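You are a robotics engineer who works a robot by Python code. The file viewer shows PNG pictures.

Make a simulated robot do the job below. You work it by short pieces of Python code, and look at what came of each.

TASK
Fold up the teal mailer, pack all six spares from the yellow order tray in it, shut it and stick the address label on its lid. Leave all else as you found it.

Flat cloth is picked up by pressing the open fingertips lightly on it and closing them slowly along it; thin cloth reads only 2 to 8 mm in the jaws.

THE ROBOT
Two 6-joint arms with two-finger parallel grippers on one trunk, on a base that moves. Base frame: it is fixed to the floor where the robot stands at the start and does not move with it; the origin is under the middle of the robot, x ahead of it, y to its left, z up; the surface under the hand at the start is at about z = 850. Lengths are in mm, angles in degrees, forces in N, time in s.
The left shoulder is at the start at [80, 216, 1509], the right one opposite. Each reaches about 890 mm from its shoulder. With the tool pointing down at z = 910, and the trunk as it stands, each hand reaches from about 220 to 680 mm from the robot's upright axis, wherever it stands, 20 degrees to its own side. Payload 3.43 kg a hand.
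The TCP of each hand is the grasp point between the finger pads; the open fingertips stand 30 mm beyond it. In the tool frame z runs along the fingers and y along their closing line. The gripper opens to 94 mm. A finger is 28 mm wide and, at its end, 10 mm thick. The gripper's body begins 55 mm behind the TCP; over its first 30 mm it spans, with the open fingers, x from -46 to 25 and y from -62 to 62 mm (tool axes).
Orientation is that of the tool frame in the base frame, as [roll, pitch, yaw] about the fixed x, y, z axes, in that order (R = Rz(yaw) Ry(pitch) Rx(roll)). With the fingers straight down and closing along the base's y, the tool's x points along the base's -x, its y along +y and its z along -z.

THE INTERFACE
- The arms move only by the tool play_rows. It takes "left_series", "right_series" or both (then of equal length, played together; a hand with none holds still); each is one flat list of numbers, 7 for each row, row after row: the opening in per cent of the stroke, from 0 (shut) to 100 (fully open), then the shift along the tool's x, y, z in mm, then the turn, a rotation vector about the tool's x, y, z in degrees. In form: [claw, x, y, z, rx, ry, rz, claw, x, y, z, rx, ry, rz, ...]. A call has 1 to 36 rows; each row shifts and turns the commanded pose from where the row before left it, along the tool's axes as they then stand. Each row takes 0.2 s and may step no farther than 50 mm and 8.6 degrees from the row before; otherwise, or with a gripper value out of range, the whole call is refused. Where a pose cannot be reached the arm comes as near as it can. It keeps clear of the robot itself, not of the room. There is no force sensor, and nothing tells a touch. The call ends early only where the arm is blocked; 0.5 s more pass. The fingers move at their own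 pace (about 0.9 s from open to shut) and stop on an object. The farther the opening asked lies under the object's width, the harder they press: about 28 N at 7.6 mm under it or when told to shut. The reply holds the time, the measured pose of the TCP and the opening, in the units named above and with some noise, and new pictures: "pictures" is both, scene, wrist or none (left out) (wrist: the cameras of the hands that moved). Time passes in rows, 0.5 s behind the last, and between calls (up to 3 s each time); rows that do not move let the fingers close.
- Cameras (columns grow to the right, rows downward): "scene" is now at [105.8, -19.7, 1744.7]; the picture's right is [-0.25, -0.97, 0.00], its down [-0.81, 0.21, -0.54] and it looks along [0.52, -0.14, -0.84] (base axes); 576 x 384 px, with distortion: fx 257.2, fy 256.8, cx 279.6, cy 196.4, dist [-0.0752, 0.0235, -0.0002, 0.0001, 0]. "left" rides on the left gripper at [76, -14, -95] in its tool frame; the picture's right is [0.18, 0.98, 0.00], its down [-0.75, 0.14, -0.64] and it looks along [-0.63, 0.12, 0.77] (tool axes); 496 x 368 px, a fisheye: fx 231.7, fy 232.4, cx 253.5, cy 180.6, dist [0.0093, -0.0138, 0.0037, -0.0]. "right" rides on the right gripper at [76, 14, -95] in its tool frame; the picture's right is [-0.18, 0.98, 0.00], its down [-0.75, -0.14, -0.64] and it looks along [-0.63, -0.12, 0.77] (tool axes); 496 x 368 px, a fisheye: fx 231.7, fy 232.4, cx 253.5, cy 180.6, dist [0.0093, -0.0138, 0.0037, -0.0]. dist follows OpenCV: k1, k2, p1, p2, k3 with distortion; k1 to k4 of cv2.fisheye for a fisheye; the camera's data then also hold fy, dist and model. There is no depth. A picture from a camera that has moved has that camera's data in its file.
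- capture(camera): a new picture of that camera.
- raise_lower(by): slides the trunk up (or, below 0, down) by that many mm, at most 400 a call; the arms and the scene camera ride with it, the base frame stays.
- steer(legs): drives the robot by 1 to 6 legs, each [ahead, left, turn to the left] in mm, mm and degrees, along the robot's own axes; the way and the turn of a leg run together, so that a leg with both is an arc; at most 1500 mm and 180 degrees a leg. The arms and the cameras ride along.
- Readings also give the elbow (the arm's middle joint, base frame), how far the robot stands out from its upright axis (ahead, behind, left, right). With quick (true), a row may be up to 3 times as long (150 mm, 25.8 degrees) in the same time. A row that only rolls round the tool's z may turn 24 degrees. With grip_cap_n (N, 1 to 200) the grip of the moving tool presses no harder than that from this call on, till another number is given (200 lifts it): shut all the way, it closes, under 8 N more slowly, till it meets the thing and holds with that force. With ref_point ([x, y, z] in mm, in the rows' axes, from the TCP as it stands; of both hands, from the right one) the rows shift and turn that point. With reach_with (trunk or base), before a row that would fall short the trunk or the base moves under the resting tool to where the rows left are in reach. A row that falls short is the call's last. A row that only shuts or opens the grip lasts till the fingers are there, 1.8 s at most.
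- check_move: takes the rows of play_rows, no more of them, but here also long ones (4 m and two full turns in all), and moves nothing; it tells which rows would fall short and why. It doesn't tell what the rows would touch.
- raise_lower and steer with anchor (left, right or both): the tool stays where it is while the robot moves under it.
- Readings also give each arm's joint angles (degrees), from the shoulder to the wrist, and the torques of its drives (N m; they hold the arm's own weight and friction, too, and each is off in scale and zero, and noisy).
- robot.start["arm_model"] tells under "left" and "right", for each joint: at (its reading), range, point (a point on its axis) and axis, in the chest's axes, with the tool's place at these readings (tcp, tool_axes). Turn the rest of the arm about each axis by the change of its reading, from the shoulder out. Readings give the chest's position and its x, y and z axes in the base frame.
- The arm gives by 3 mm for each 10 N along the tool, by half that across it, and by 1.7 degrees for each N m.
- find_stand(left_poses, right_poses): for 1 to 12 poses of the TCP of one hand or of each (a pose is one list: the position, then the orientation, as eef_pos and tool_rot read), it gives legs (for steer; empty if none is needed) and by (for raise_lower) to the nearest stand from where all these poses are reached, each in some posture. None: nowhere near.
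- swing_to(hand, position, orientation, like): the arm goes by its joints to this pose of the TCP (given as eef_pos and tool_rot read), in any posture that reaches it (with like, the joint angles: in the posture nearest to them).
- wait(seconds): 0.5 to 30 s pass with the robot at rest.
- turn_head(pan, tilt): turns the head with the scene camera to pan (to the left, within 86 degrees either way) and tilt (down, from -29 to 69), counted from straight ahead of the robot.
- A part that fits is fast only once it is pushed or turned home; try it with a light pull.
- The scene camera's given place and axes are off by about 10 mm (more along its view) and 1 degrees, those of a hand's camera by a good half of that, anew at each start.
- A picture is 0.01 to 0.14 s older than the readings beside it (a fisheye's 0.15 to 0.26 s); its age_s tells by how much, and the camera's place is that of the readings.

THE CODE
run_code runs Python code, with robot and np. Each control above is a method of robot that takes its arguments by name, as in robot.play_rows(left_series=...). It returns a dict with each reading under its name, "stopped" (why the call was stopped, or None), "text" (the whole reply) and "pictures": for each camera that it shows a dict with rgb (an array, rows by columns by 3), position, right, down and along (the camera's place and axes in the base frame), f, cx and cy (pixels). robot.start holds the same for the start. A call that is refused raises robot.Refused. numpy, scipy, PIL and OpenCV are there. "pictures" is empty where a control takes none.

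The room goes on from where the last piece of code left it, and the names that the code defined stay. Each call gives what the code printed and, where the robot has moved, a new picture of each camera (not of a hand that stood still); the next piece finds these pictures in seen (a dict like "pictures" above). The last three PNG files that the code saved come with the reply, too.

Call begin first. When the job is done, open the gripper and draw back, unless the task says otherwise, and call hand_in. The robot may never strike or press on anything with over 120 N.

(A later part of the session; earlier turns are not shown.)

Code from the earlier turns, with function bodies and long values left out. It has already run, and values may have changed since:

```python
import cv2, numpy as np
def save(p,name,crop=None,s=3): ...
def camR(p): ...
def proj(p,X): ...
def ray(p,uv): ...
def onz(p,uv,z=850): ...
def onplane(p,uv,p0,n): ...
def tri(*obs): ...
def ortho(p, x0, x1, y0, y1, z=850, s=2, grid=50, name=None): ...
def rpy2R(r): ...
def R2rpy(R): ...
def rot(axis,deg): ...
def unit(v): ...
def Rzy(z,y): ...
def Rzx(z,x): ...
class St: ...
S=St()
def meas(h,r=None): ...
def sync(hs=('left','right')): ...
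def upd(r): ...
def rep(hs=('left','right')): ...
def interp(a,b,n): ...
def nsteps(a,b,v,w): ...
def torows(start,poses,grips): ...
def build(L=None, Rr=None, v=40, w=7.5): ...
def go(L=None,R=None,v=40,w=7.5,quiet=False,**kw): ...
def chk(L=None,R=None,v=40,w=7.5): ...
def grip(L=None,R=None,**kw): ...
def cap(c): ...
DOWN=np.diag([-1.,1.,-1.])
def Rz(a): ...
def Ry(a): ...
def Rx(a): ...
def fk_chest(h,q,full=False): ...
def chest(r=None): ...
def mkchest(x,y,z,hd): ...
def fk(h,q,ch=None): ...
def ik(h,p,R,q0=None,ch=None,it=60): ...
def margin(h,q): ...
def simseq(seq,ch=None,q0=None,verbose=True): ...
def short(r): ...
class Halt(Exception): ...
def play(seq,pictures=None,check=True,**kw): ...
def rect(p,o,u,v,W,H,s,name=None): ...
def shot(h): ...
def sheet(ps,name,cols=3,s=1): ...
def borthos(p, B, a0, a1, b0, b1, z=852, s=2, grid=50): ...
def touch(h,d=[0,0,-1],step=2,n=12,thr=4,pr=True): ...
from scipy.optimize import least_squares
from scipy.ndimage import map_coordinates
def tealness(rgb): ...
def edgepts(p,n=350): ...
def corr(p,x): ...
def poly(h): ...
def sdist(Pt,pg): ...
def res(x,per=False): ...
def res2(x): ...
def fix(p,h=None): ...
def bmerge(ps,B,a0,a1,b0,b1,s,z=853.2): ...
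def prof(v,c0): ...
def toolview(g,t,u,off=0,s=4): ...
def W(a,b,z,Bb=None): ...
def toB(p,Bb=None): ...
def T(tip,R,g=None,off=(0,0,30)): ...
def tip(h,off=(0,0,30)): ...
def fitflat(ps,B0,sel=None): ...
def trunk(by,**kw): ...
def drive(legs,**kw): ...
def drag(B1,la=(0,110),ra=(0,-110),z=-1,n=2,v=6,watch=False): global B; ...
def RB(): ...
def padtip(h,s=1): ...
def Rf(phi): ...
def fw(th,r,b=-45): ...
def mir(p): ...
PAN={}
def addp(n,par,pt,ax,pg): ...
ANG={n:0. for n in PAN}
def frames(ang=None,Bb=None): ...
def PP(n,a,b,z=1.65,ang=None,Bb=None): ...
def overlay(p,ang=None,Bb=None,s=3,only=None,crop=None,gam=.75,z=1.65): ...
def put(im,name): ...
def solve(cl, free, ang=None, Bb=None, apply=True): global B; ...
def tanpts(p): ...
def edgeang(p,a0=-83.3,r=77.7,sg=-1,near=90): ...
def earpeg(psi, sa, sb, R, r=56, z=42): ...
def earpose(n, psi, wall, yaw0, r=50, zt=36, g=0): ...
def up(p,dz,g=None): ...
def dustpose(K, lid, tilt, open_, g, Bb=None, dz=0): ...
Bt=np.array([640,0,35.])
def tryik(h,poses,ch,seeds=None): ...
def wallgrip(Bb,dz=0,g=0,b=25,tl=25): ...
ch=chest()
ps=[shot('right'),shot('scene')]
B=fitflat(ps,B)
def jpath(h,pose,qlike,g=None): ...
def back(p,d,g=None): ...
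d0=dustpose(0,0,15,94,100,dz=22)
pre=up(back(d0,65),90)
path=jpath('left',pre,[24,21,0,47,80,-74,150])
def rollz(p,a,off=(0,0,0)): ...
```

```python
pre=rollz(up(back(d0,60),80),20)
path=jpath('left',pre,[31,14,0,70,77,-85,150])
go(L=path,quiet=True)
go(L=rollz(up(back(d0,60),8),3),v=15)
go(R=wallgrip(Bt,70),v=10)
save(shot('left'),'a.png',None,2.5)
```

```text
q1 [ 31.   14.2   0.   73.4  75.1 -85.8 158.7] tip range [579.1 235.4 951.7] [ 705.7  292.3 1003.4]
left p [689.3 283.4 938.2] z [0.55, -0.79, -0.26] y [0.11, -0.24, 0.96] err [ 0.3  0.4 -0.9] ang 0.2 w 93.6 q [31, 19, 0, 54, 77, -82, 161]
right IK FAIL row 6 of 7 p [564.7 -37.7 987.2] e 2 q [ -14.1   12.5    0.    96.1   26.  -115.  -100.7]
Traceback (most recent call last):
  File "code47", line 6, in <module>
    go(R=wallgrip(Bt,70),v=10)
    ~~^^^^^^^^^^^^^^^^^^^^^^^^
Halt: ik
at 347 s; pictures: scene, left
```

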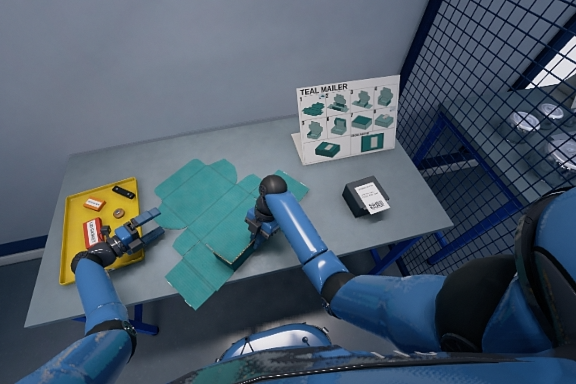

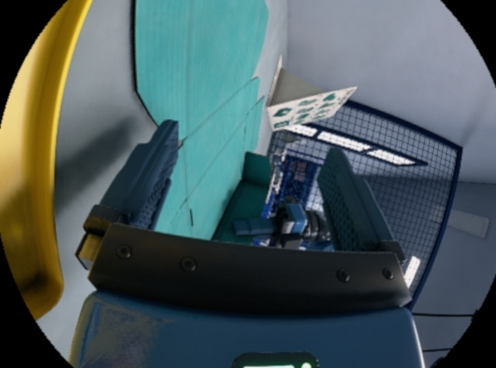

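```python
def wallgrip2(Bb,dz,pitch,g=0,b=25,tl=25):
    Rp=Rz(Bb[2])@Ry(-pitch)
    return T(W(-83.3,b,1.65+dz,Bb)+Rp@[0,0,38.35],Rp@Rx(tl)@Rz(90)@DOWN,g)
go(R=wallgrip2(Bt,70,10),v=8)
pl=shot('left');save(pl,'a.png',None,2.5)
```

```text
right p [557.5 -43.6 987.2] z [-0.11, 0.44, -0.89] y [-0.81, -0.57, -0.17] err [2.1 0.6 1. ] ang 0.2 w 7.3 q [-12, 7, 0, 103, 28, -108, -106]
at 349 s; pictures: scene, right, a.png
```

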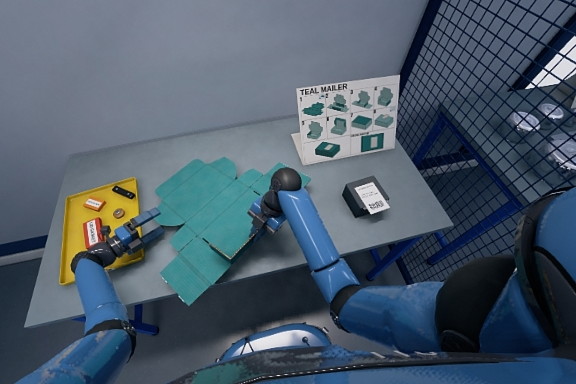

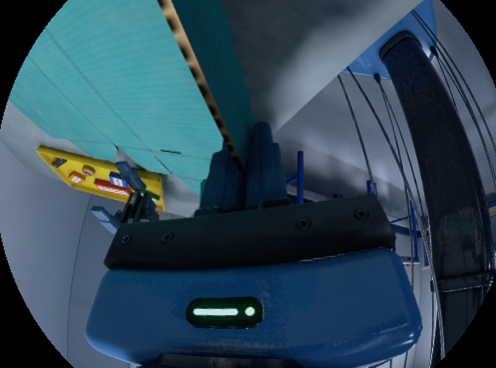

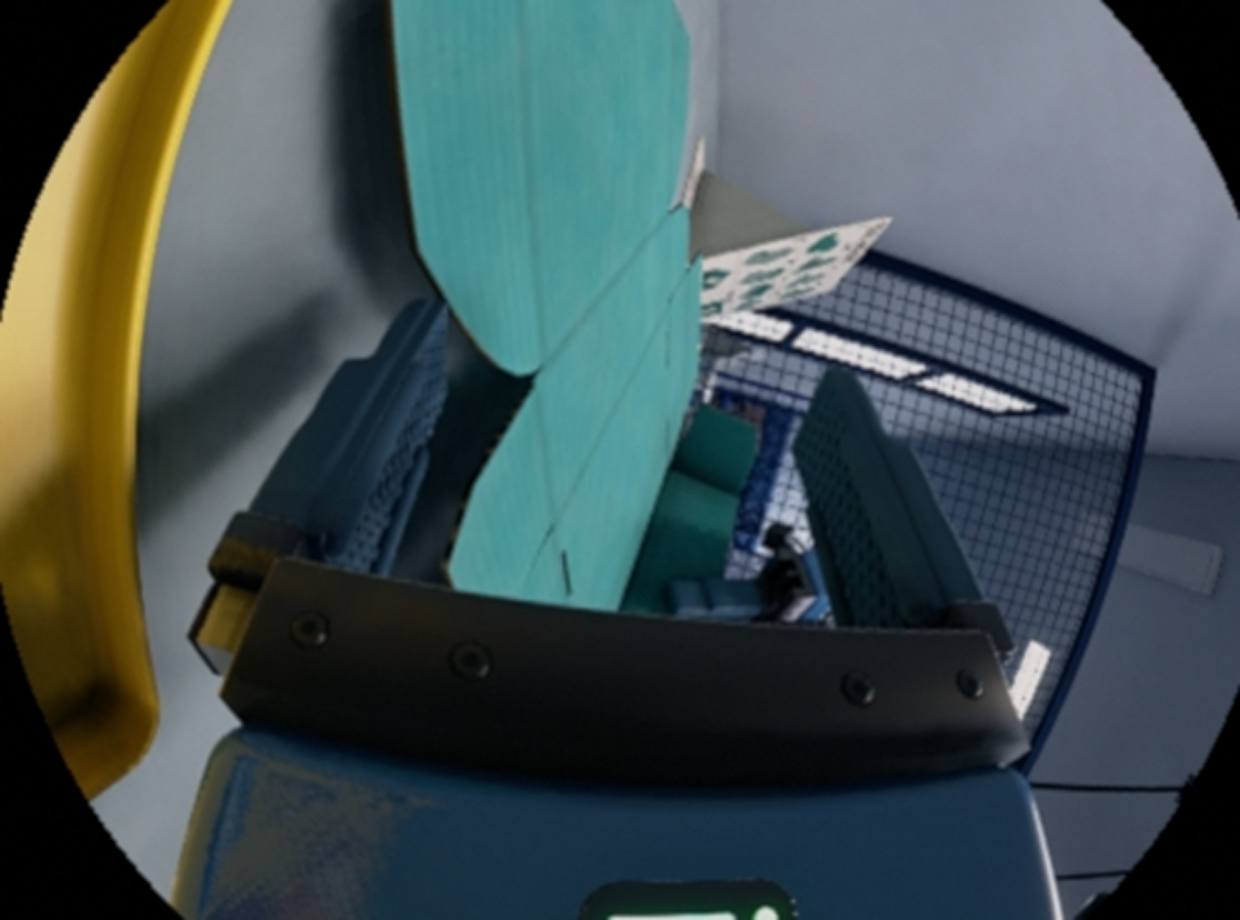

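```python
q=fix(pl)
for uv,b in (((415,250),185),((448,570),205),((535,372),117),((478,475),180)):
    print(toB(onplane(q,np.array(uv)/2.5-.3,W(0,b,0),RB()@[0,1,0])[0]))
print(toB(tip('left',(0,-47,30))), toB(d0[0]+d0[1]@[0,-47,30]),toB(d0[0]+d0[1]@[0,-57,30]))
```

```text
[227.9 185.   25.5]
[137.3 205.   39.6]
[154. 117.  32.]
[155.3 180.   38.9]
[203.  187.6  35.2] [200.  129.3  12.4] [200.  131.8   2.8]
at 349 s; pictures: none, as the robot has not moved
```

```python
go(R=wallgrip2(Bt,80,12),v=8)
def shiftB(p,d,g=None): return (p[0]+RB()@np.array(d,float),p[1],p[2] if g is None else g)
go(L=[shiftB(d0,[-3,57,14]),shiftB(d0,[-3,54,4]),shiftB(d0,[-3,30,3])],v=6)
p1=shot('left')
go(L=[shiftB(d0,[-2,0,3])],v=6)
p2=shot('left');sheet([p1,p2],'a.png',2,1.6)
```

```text
right p [553.8 -45.2 995.3] z [-0.09, 0.45, -0.89] y [-0.8, -0.56, -0.21] err [ 0.3  0.3 -0.5] ang 0.2 w 7.3 q [-11, 5, 0, 106, 29, -109, -106]
left p [706.5 258.7 919.1] z [0.55, -0.79, -0.26] y [0.15, -0.21, 0.97] err [3.9 0.3 0.5] ang 0.1 w 93.6 q [27, 21, 0, 46, 79, -78, 160]
left p [721.9 235.9 916.5] z [0.55, -0.79, -0.26] y [0.15, -0.21, 0.97] err [ 1.2  1.5 -2.1] ang 0.1 w 93.6 q [24, 23, 0, 43, 80, -74, 159]
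at 355 s; pictures: scene, right, left, a.png
```

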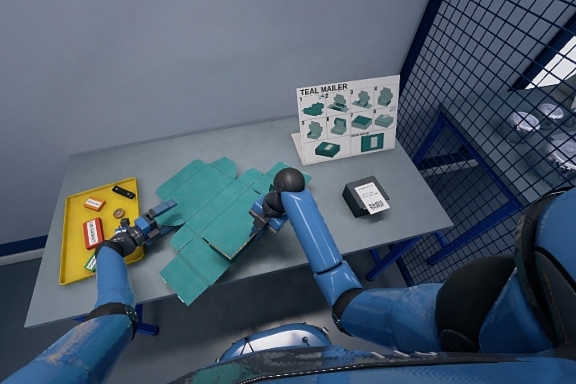

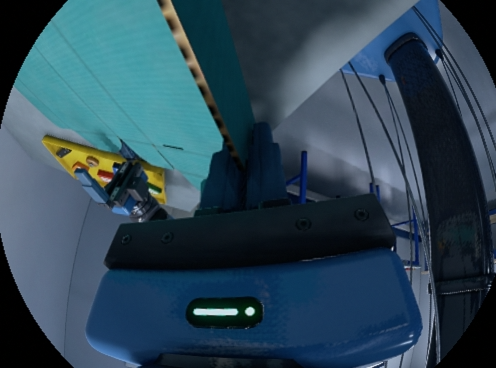

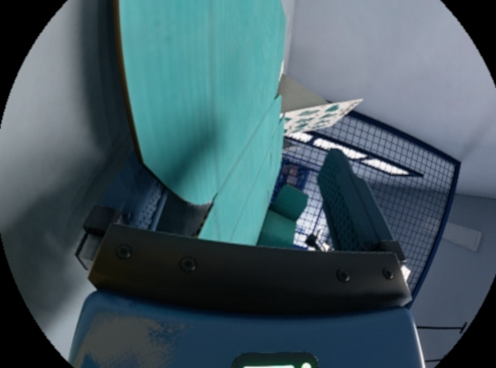

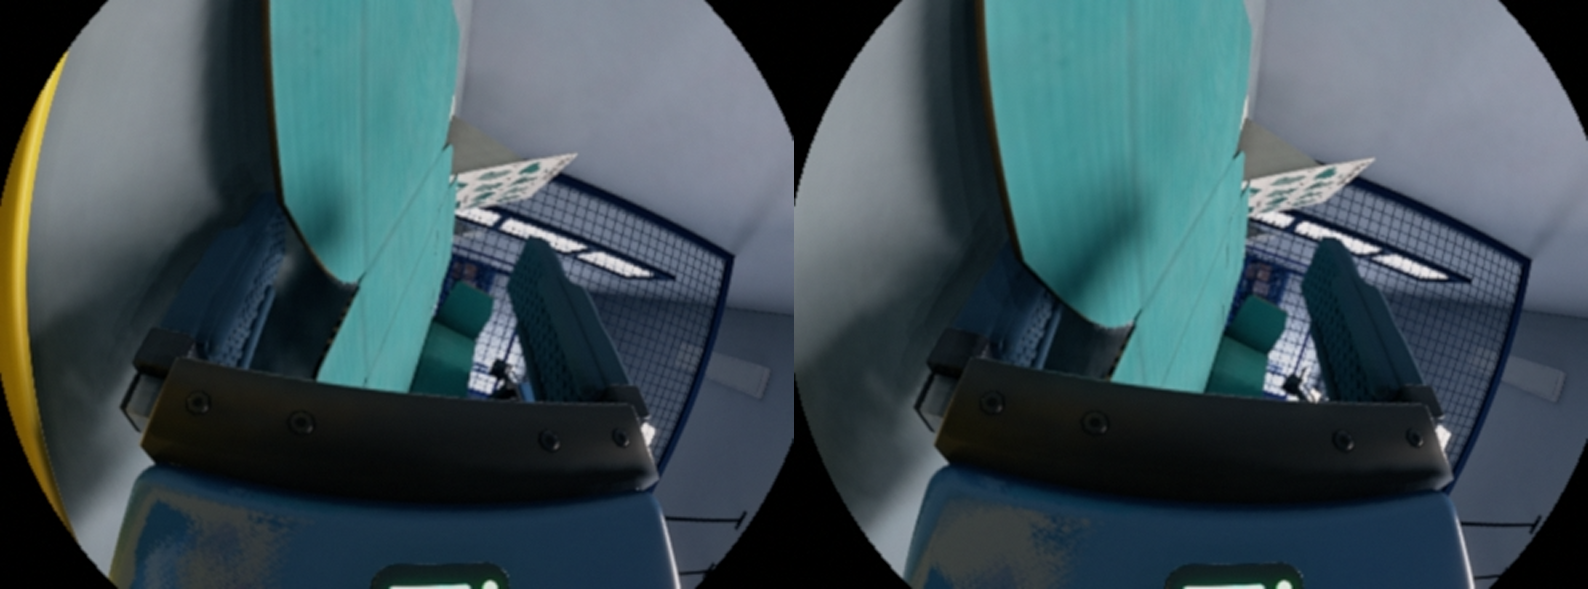

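```python
go(R=wallgrip(Bt,0),v=8,quiet=True)
grip(R=45,quiet=True)
RH=RB()@Ry(-15)@DOWN
go(R=[back(wallgrip(Bt,0,45),62),T(W(-35,10,105),RB()@Ry(-15)@Rx(10)@Rz(70)@DOWN,0),T(W(-10,20,90),RH,0),T(W(5,50,18),RH,0)],quiet=True)
go(R=T(W(5,50,-2),RH,0),v=4);print(toB(tip('right')),S.last['right_joint torques'])
ps=[shot('left'),shot('right')]
sheet([overlay(p,{'K':11},s=1.6) for p in ps],'a.png',2)
```

```text
right small margin 0.8 [ -10.8   13.6    0.    92.1   25.1 -114.2 -105.2]
right p [612.7  42.1 885.3] z [0.22, 0.15, -0.96] y [-0.57, 0.82, 0.0] err [1.3 1.6 8.3] ang 0.3 w 0.0 q [-31, 13, 0, 80, 1, -77, -4]
[ 7.1 50.6  6.4] [-0.1, 6.69, -0.85, 0.64, 0.12, -0.26, 0.12]
at 365 s; pictures: scene, right, a.png
```

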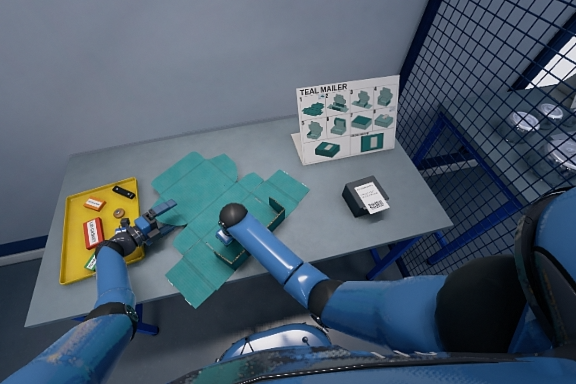

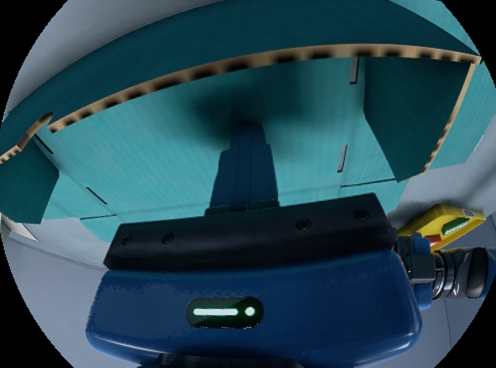

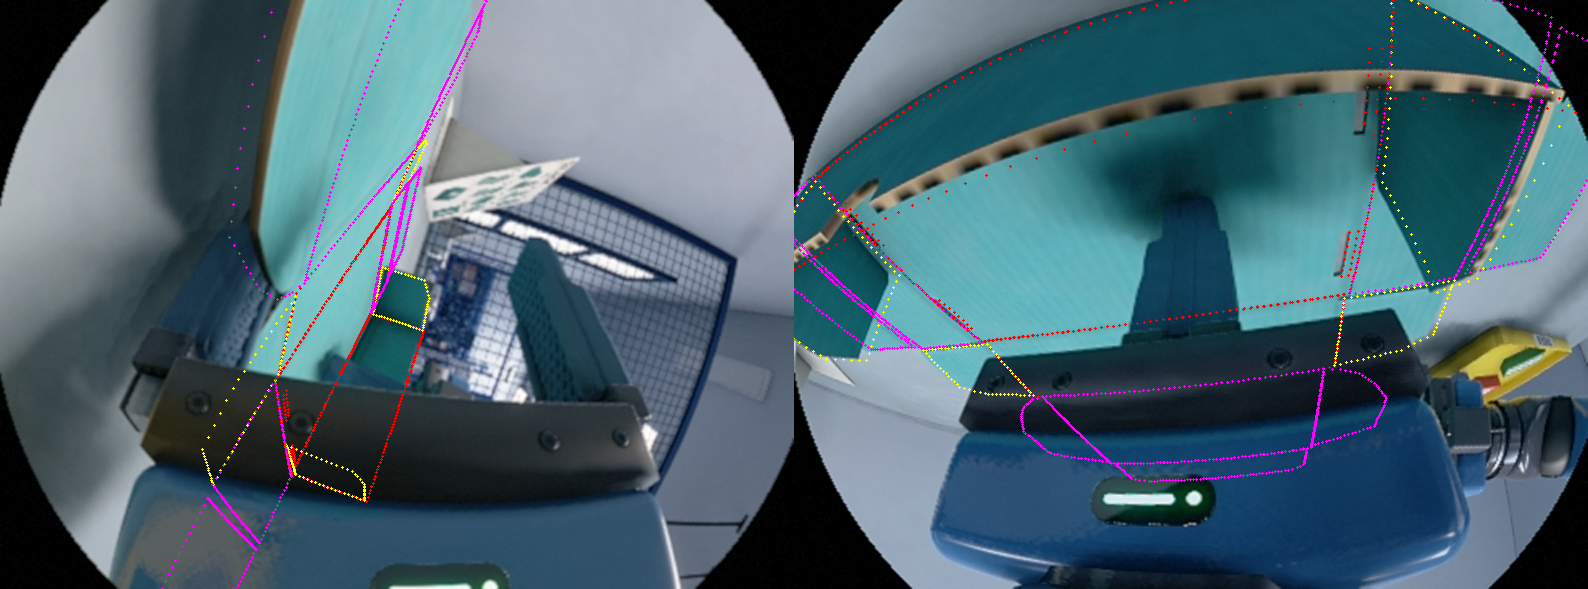

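```python
B[:2]+=(RB()@[-1,-2,0])[:2]
go(L=[dustpose(k,0,t,94,100) for k,t in ((16,12),(24,8),(32,4),(40,0),(50,0))],v=8,w=4)
ps=[shot('left'),shot('scene')]
put(overlay(ps[0],{'K':50},s=2.5),'a.png')
put(overlay(ps[1],{'K':50},s=4,crop=(100,120,340,320)),'b.png')
```

```text
left p [654.1 200.7 969.4] z [0.58, -0.81, 0.0] y [-0.63, -0.45, 0.64] err [ 0.9  1.4 -0.8] ang 0.5 w 94.1 q [24, 6, 0, 66, 93, -79, 112]
at 370 s; pictures: scene, left, a.png, b.png
```

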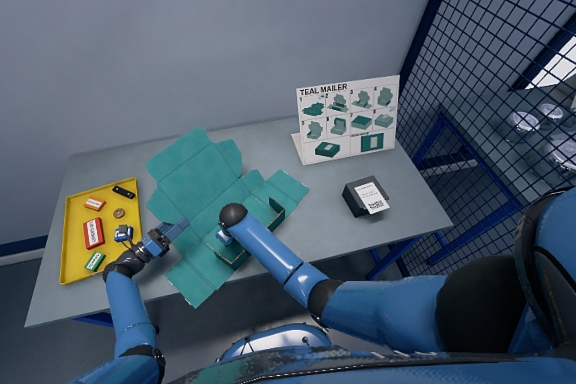

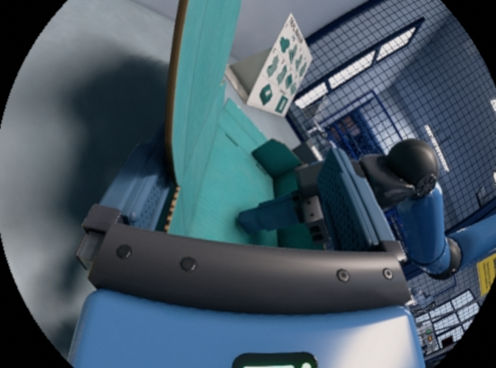

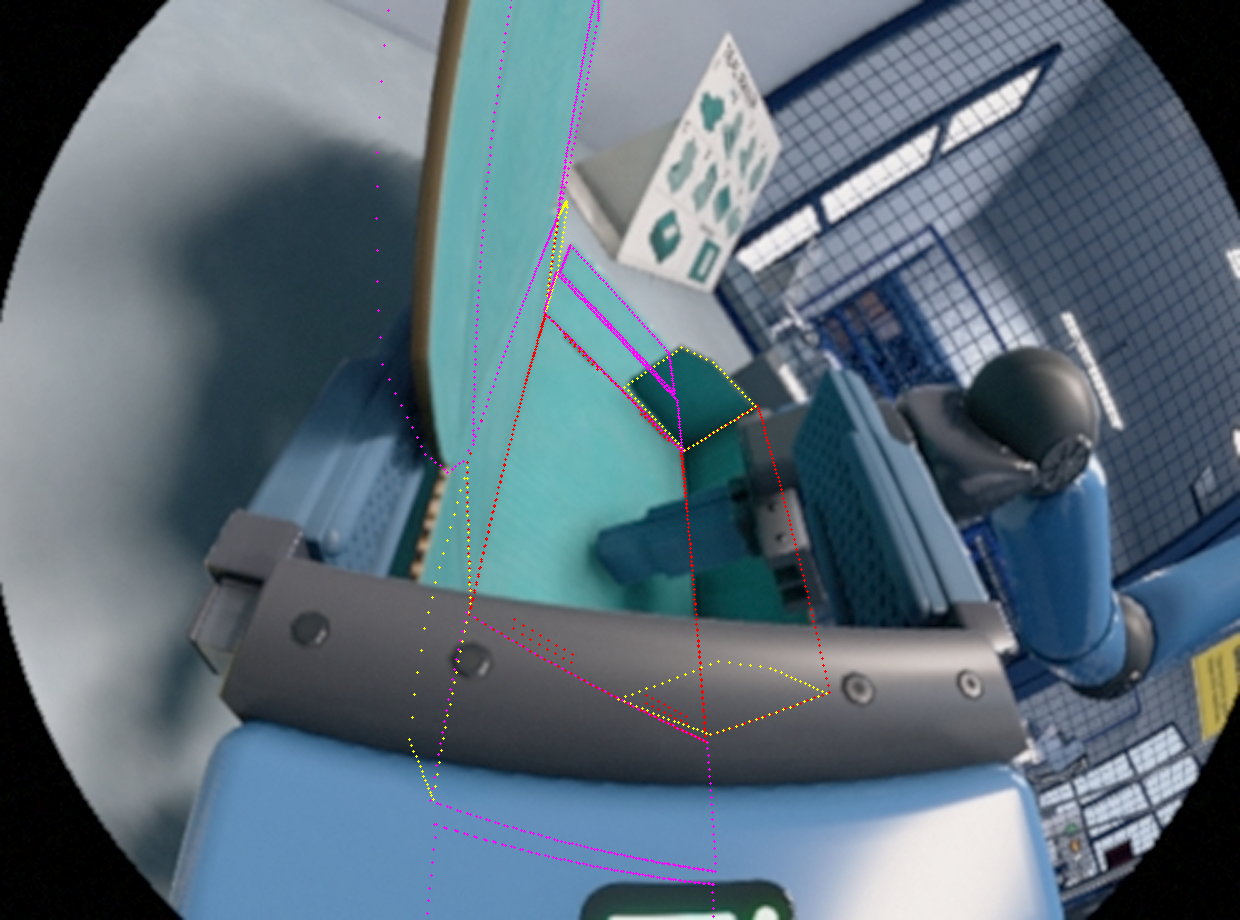

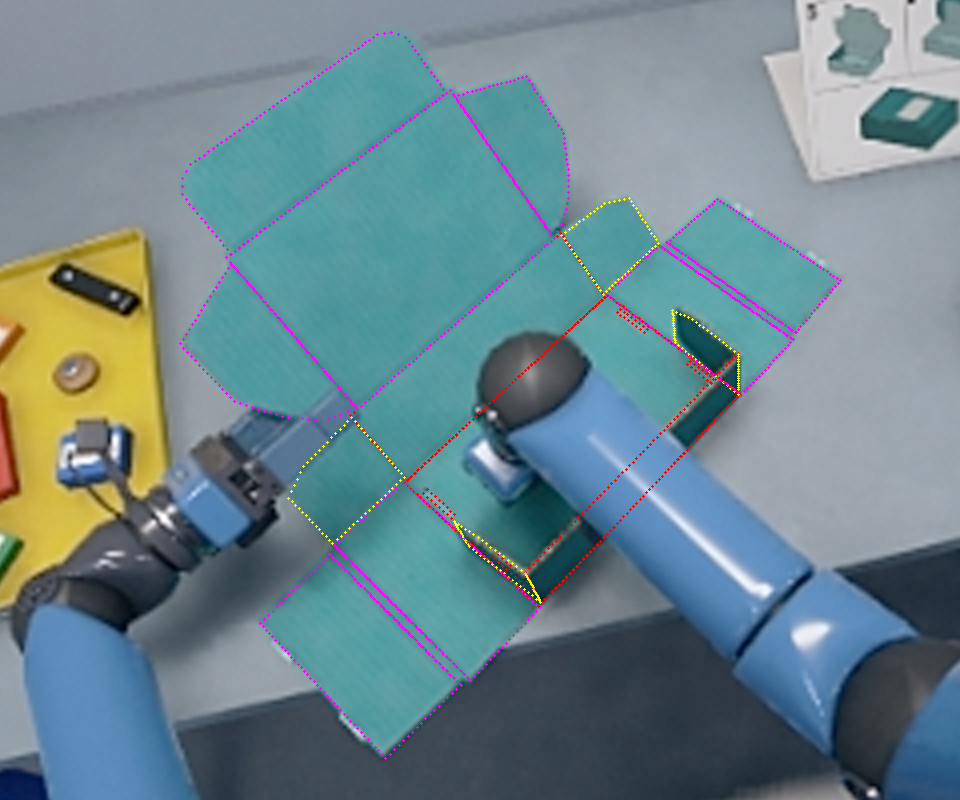

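```python
for w_ in (75,55,35,15): go(L=dustpose(50,0,0,w_,w_/.94),v=6,quiet=True)
go(L=dustpose(50,0,0,0,0),v=3,quiet=True); grip(L=0)
go(L=[dustpose(k,0,0,0,0) for k in (58,66,74,82,90)],v=8,w=4);print(S.last['left_joint torques'])
go(L=[dustpose(k,90-k,0,0,0) for k in (97,105)],v=5,w=4);print(S.last['left_joint torques'])
ps=[shot('left'),shot('scene')]
put(overlay(ps[0],{'K':105,'lid':-15},s=2.5),'a.png')
put(overlay(ps[1],{'K':105,'lid':-15},s=4,crop=(100,120,340,320)),'b.png')
```

```text
left p [682.3 221.1 940.7] z [0.58, -0.82, -0.0] y [-0.63, -0.44, 0.64] err [ 0.7  1.9 -0.3] ang 0.3 w 6.1 q [25, 16, 0, 47, 95, -81, 103]
left p [621.8 177.6 965.9] z [0.58, -0.82, 0.0] y [-0.82, -0.57, -0.01] err [ 1.6  1.5 -2.5] ang 0.3 w 6.1 q [23, 0, 0, 74, 94, -78, 73]
[-2.04, 6.76, -0.07, 6.49, 1.72, -2.05, 0.1]
left p [606.1 166.4 965.1] z [0.58, -0.82, 0.0] y [-0.82, -0.58, -0.01] err [ 2.4  1.8 -0.6] ang 0.8 w 6.3 q [22, -3, 0, 76, 94, -77, 72]
[-3.13, 4.48, 0.34, 5.54, 1.48, -2.71, 0.34]
at 380 s; pictures: scene, left, a.png, b.png
```

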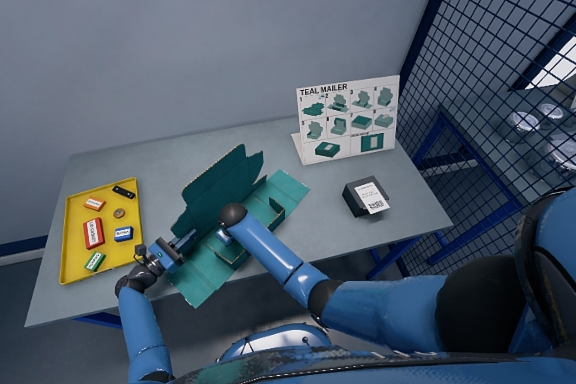

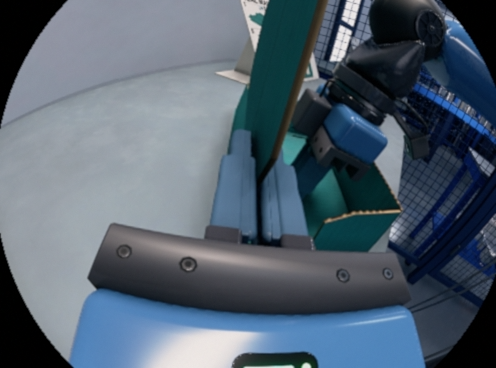

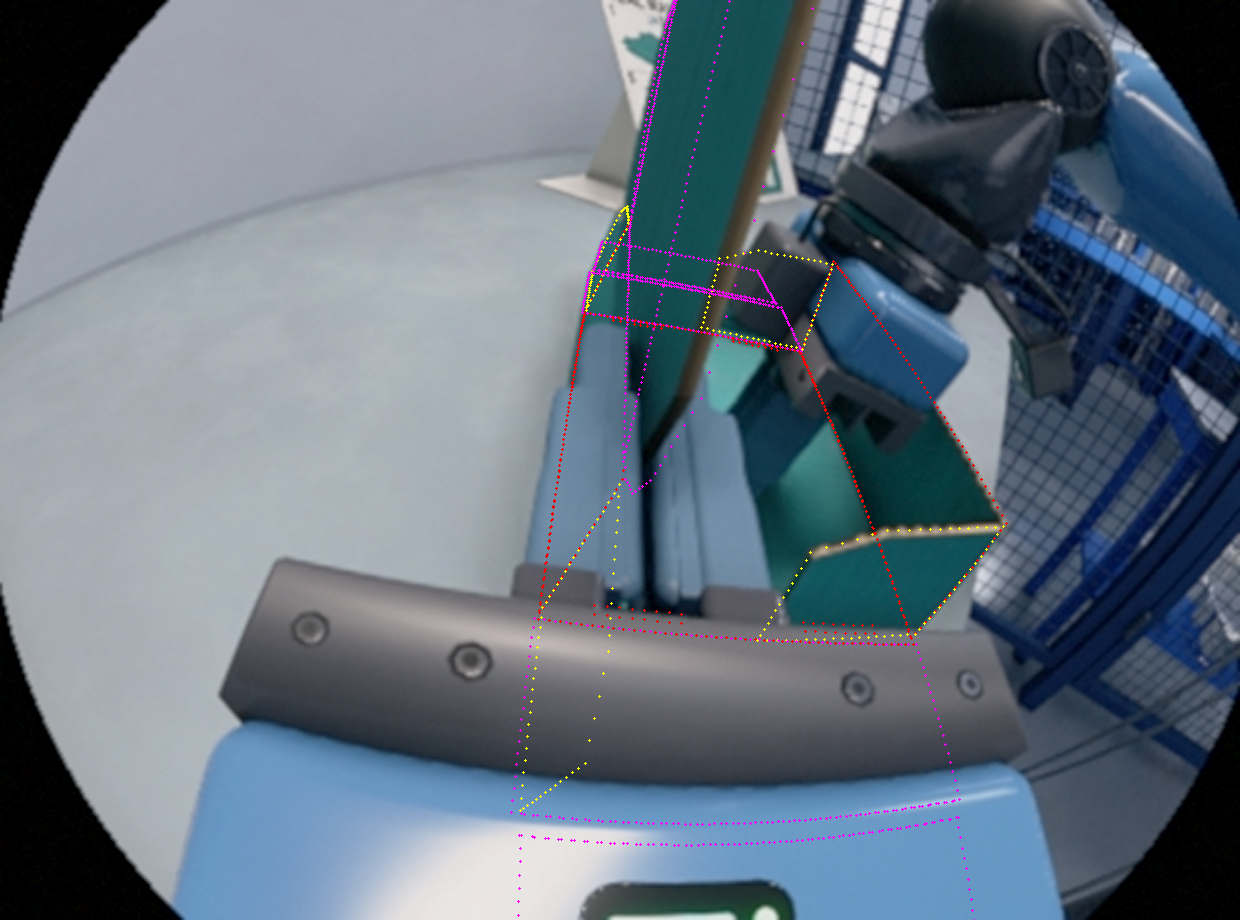

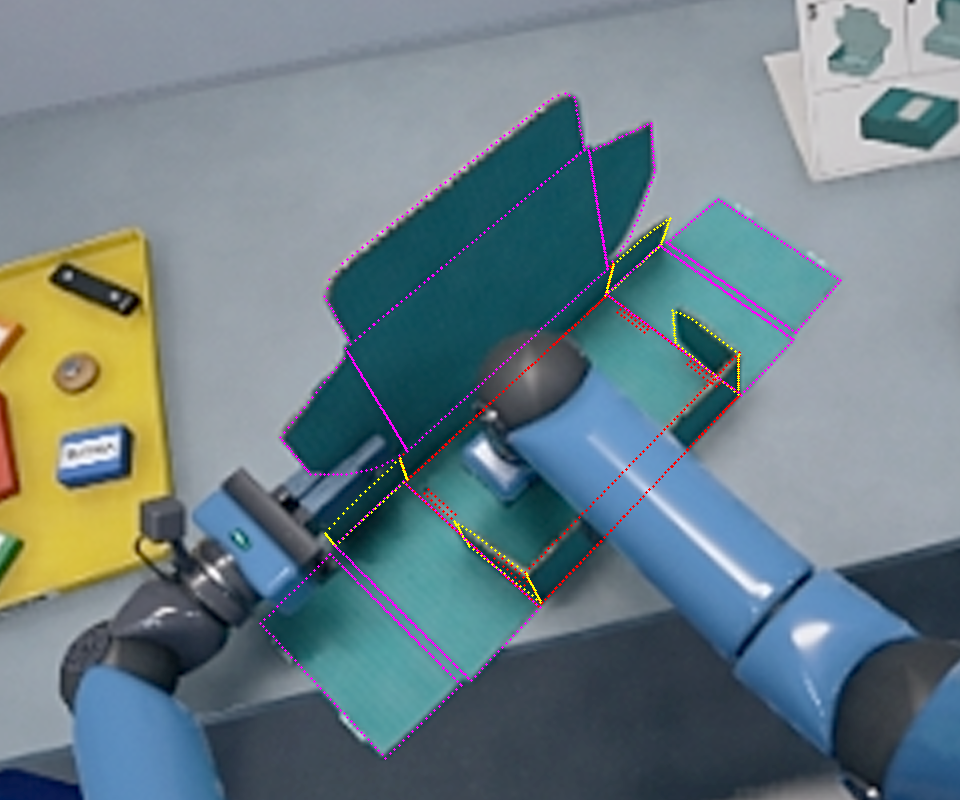

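```python
c=S.cmd['right'][0]+S.cmd['right'][1]@[14,0,30]
RH=RB()@Ry(-20)@DOWN
go(R=T(c+[0,0,-1],RH,0,(14,0,30)),w=2,quiet=True)
go(L=[dustpose(k,92-k,0,0,0) for k in (112,120,128)],v=5,w=4);print(S.last['left_joint torques'])
ps=[shot('left'),shot('scene')]
go(L=[dustpose(k,l,0,0,0) for k,l in ((118,-28),(108,-22),(98,-16),(89,-12))],v=8,w=4,quiet=True)
grip(L=50,quiet=True)
ps+=[shot('left'),shot('scene')]
sheet([overlay(ps[0],{'K':124,'lid':-32},s=1.6),overlay(ps[2],{'K':89,'lid':-12},s=1.6)],'a.png',2)
sheet([overlay(ps[1],{'K':124,'lid':-32},s=4,crop=(130,120,320,320)),overlay(ps[3],{'K':89,'lid':-12},s=4,crop=(130,120,320,320))],'b.png',2)
```

```text
left p [581.5 150.  953. ] z [0.58, -0.81, 0.0] y [-0.81, -0.58, -0.06] err [1.7 2.2 1.2] ang 1.5 w 6.9 q [20, -6, 0, 78, 95, -76, 67]
[-1.99, 0.41, 0.38, 3.68, -0.05, -2.32, 0.42]
at 389 s; pictures: scene, right, left, a.png, b.png
```

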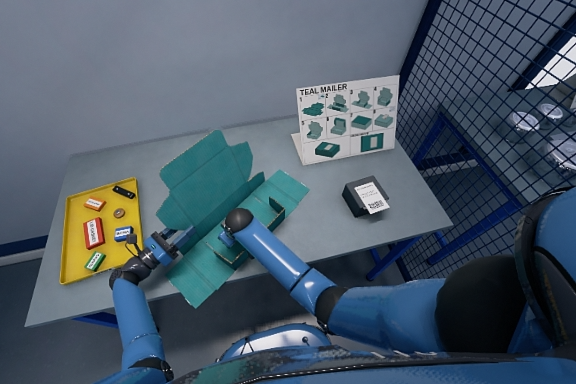

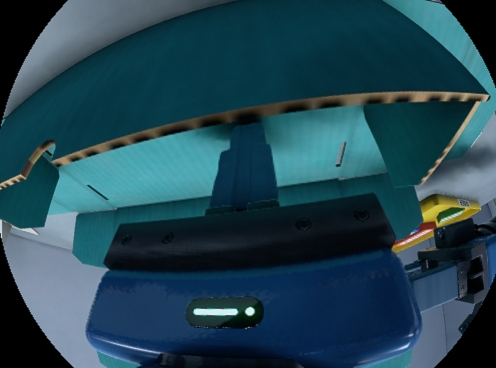

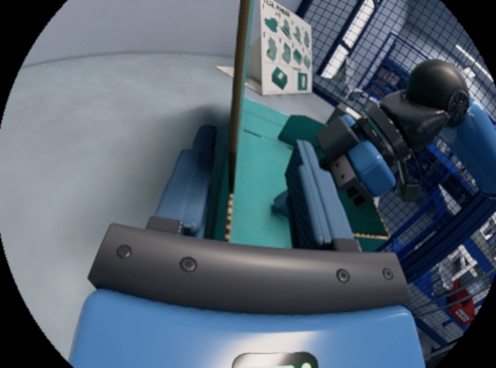

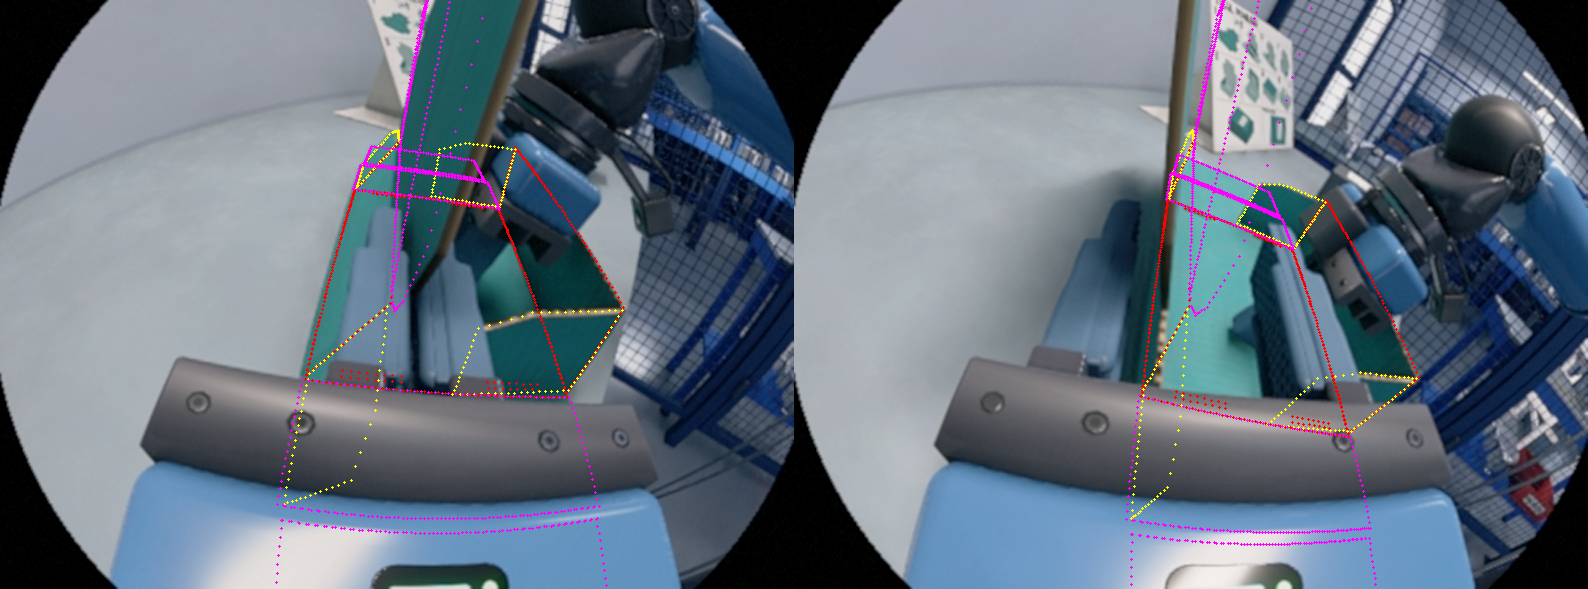

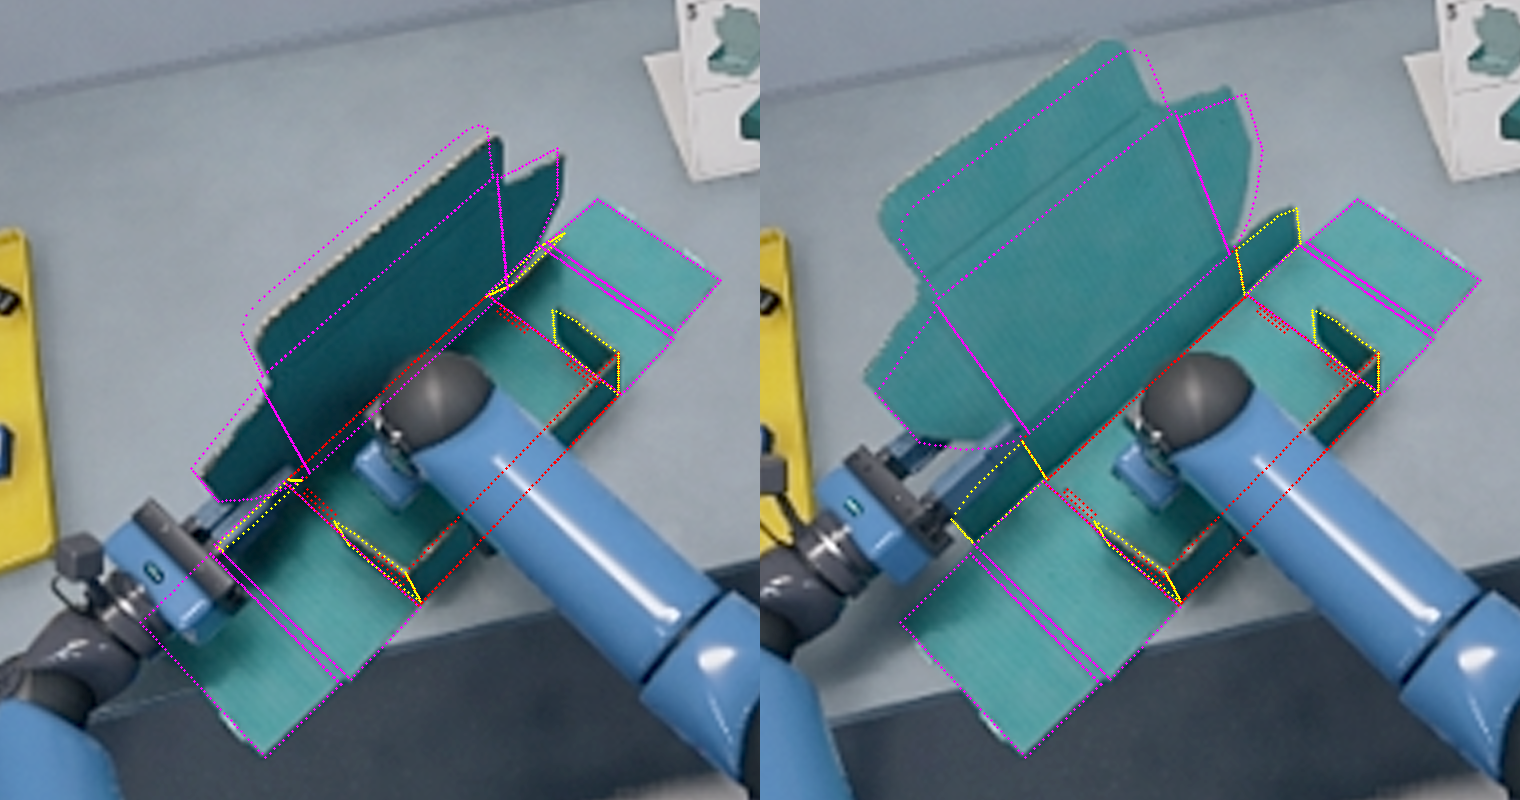

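```python
src6=r'''
from scipy.spatial import cKDTree
def modelpts(ang,Bb,only=None,step=6):
    fr=frames(ang,Bb);A=[];Bq=[]
    for n,(par,pt,ax,pg) in PAN.items():
        if only is not None and n not in only: continue
        R,t=fr[n]
        for a,b in zip(pg,np.roll(pg,-1,0)):
            m=max(2,int(np.linalg.norm(a-b)/step));X=np.c_[np.linspace(a,b,m),np.full(m,1.65)]@R.T+t
            A.append(X[:-1]);Bq.append(X[1:])
    return np.concatenate(A),np.concatenate(Bq)
def icp(ps,free,ang=None,Bb=None,apply=True,only=None,extra=(),scales=(6,3,1.5,1)):
    global B
    ang={**ANG,**(ang or {})};Bb=np.array(B if Bb is None else Bb,float)
    fb=[k for k in free if k in ('x','y','yaw')];fa=[k for k in free if k not in fb];ix={'x':0,'y':1,'yaw':2}
    def un(x):
        b=Bb.copy();a=dict(ang)
        for k,v in zip(fb+fa,x):
            if k in ix: b[ix[k]]=v
            else: a[k]=v
        return a,b
    D=[]
    for p in ps:
        try: e=edgepts(p,300).reshape(-1,2)
        except Exception: e=np.zeros((0,2))
        t=tanpts(p)
        if len(t)>300: t=t[np.linspace(0,len(t)-1,300).astype(int)]
        D.append((fix(p),np.concatenate([e,t])))
    x=np.array([Bb[ix[k]] for k in fb]+[ang[k] for k in fa],float);x0=x.copy()
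    for sc in scales:
      for it in range(2):
        A,Bq=modelpts(*un(x),only);M=[]
        for q,e in D:
            d,k=cKDTree(proj(q,(A+Bq)/2)).query(e);ok=d<sc*3+6;M.append((q,e[ok],k[ok]))
        def f(x):
            A,Bq=modelpts(*un(x),only);o=[]
            for q,e,k in M:
                u=proj(q,A[k]);v=proj(q,Bq[k])-u;v/=np.maximum(np.linalg.norm(v,axis=1),1e-6)[:,None]
                o.append(v[:,0]*(e-u)[:,1]-v[:,1]*(e-u)[:,0])
            return np.concatenate(o+[(x-x0)*.1])
        s=least_squares(f,x,loss='cauchy',f_scale=sc,max_nfev=6);x=s.x
    sd=np.sqrt(np.diag(np.linalg.pinv(s.jac.T@s.jac)))
    a,b=un(x);print({k:(round(float(v),1),round(float(e),1)) for k,v,e in zip(fb+fa,x,sd)},'med %.2f'%np.median(np.abs(s.fun)))
    if apply: ANG.update(a);B=b
    return a,b
'''
open('h6.py','w').write(src6); exec(src6)
icp([ps[2],ps[3]],['x','y','yaw','K','lid','F','tuck'],{'K':82,'lid':-11})
icp([ps[1]],['K','lid'],{'K':120,'lid':-26},apply=False)
sheet([overlay(ps[2],s=2),overlay(ps[3],s=4,crop=(130,120,290,320))],'a.png',2)
```

```text
{'x': (636.1, 0.3), 'y': (-6.7, 0.2), 'yaw': (35.1, 0.1), 'K': (75.8, 0.2), 'lid': (-4.2, 0.5), 'F': (93.9, 0.7), 'tuck': (2.0, 1.3)} med 0.36
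{'K': (120.0, 10.0), 'lid': (-26.0, 10.0)} med 0.78
at 389 s; pictures: a.png
```

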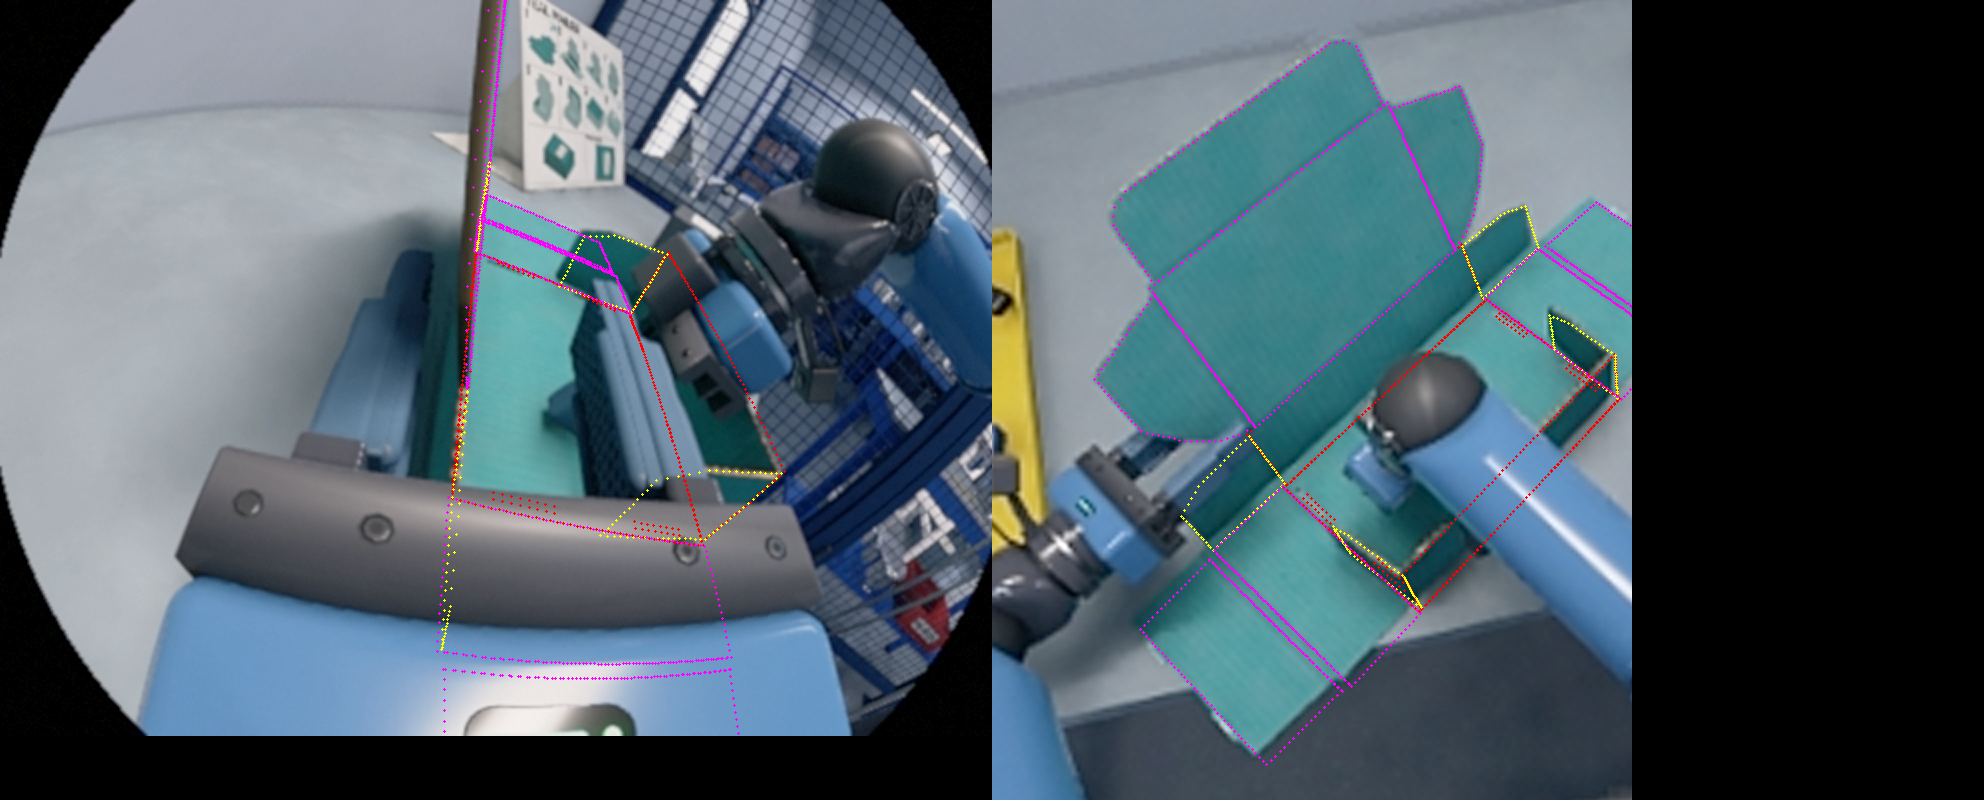

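```python
import inspect
def edgepts(p,n=350):
    f=p['rgb'].astype(np.float32)
    t=tealness(p['rgb']); teal=(t>.16)&(f[...,1]>f[...,2]*.86)&(f[...,1]>38)
    grey=(np.abs(t)<.1)&(f.mean(2)>70)&(f[...,2]<f[...,1]*1.25)
    nl,lab,st,_=cv2.connectedComponentsWithStats(teal.astype(np.uint8))
    big=np.isin(lab,[i for i in range(1,nl) if st[i,4]>300]).astype(np.uint8)
    big=cv2.morphologyEx(big,cv2.MORPH_CLOSE,np.ones((3,3),np.uint8))
    cs,_=cv2.findContours(big,cv2.RETR_EXTERNAL,cv2.CHAIN_APPROX_NONE)
    if not cs: return np.zeros((0,2))
    pts=np.concatenate([c[:,0] for c in cs]).astype(float)
    d=cv2.GaussianBlur(big.astype(np.float32),(0,0),1.5);gx=cv2.Sobel(d,cv2.CV_32F,1,0);gy=cv2.Sobel(d,cv2.CV_32F,0,1)
    gr=cv2.GaussianBlur(-f[...,0],(0,0),.5)
    out=[];H,W_=big.shape
    for x,y in pts:
        g=-np.array([gx[int(y),int(x)],gy[int(y),int(x)]]);nn=np.linalg.norm(g)
        if nn<.5: continue
        g/=nn;o=np.array([x,y])+5*g;i=np.array([x,y])-4*g
        if not(3<o[0]<W_-3 and 3<o[1]<H-3 and 3<i[0]<W_-3 and 3<i[1]<H-3): continue
        if not grey[int(o[1]+.5),int(o[0]+.5)]: continue
        s=np.linspace(-3,4,29);v=map_coordinates(gr,[y+s*g[1],x+s*g[0]],order=1)
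        m=(v[0]+v[-1])/2;k=np.argmax(v<m)
        if k==0: continue
        ss=s[k-1]+(v[k-1]-m)/(v[k-1]-v[k])*.25
        out.append([x+ss*g[0],y+ss*g[1]])
    out=np.array(out).reshape(-1,2)
    if len(out)>n: out=out[np.linspace(0,len(out)-1,n).astype(int)]
    return out
B=np.array([642.7,-1.0,35.]);ANG.update(F=89,tuck=0,K=82,lid=-11)
icp([ps[3]],['x','y','yaw'],only=['sL','sR','iL','iR','bot'],scales=(1,),apply=False)
icp([ps[2],ps[3]],['K','lid','F'],scales=(2,1,1))
icp([ps[1]],['K','lid'],{'K':120,'lid':-26},apply=False)
sheet([overlay(ps[2],s=2),overlay(ps[3],s=4,crop=(130,120,320,320))],'a.png',2)
```

```text
{'x': (643.0, 0.8), 'y': (-1.5, 0.8), 'yaw': (35.2, 0.2)} med 0.25
{'K': (81.6, 0.1), 'lid': (-8.8, 0.2), 'F': (92.8, 0.5)} med 0.43
{'K': (126.8, 1.7), 'lid': (-25.0, 9.8)} med 0.20
at 389 s; pictures: a.png
```

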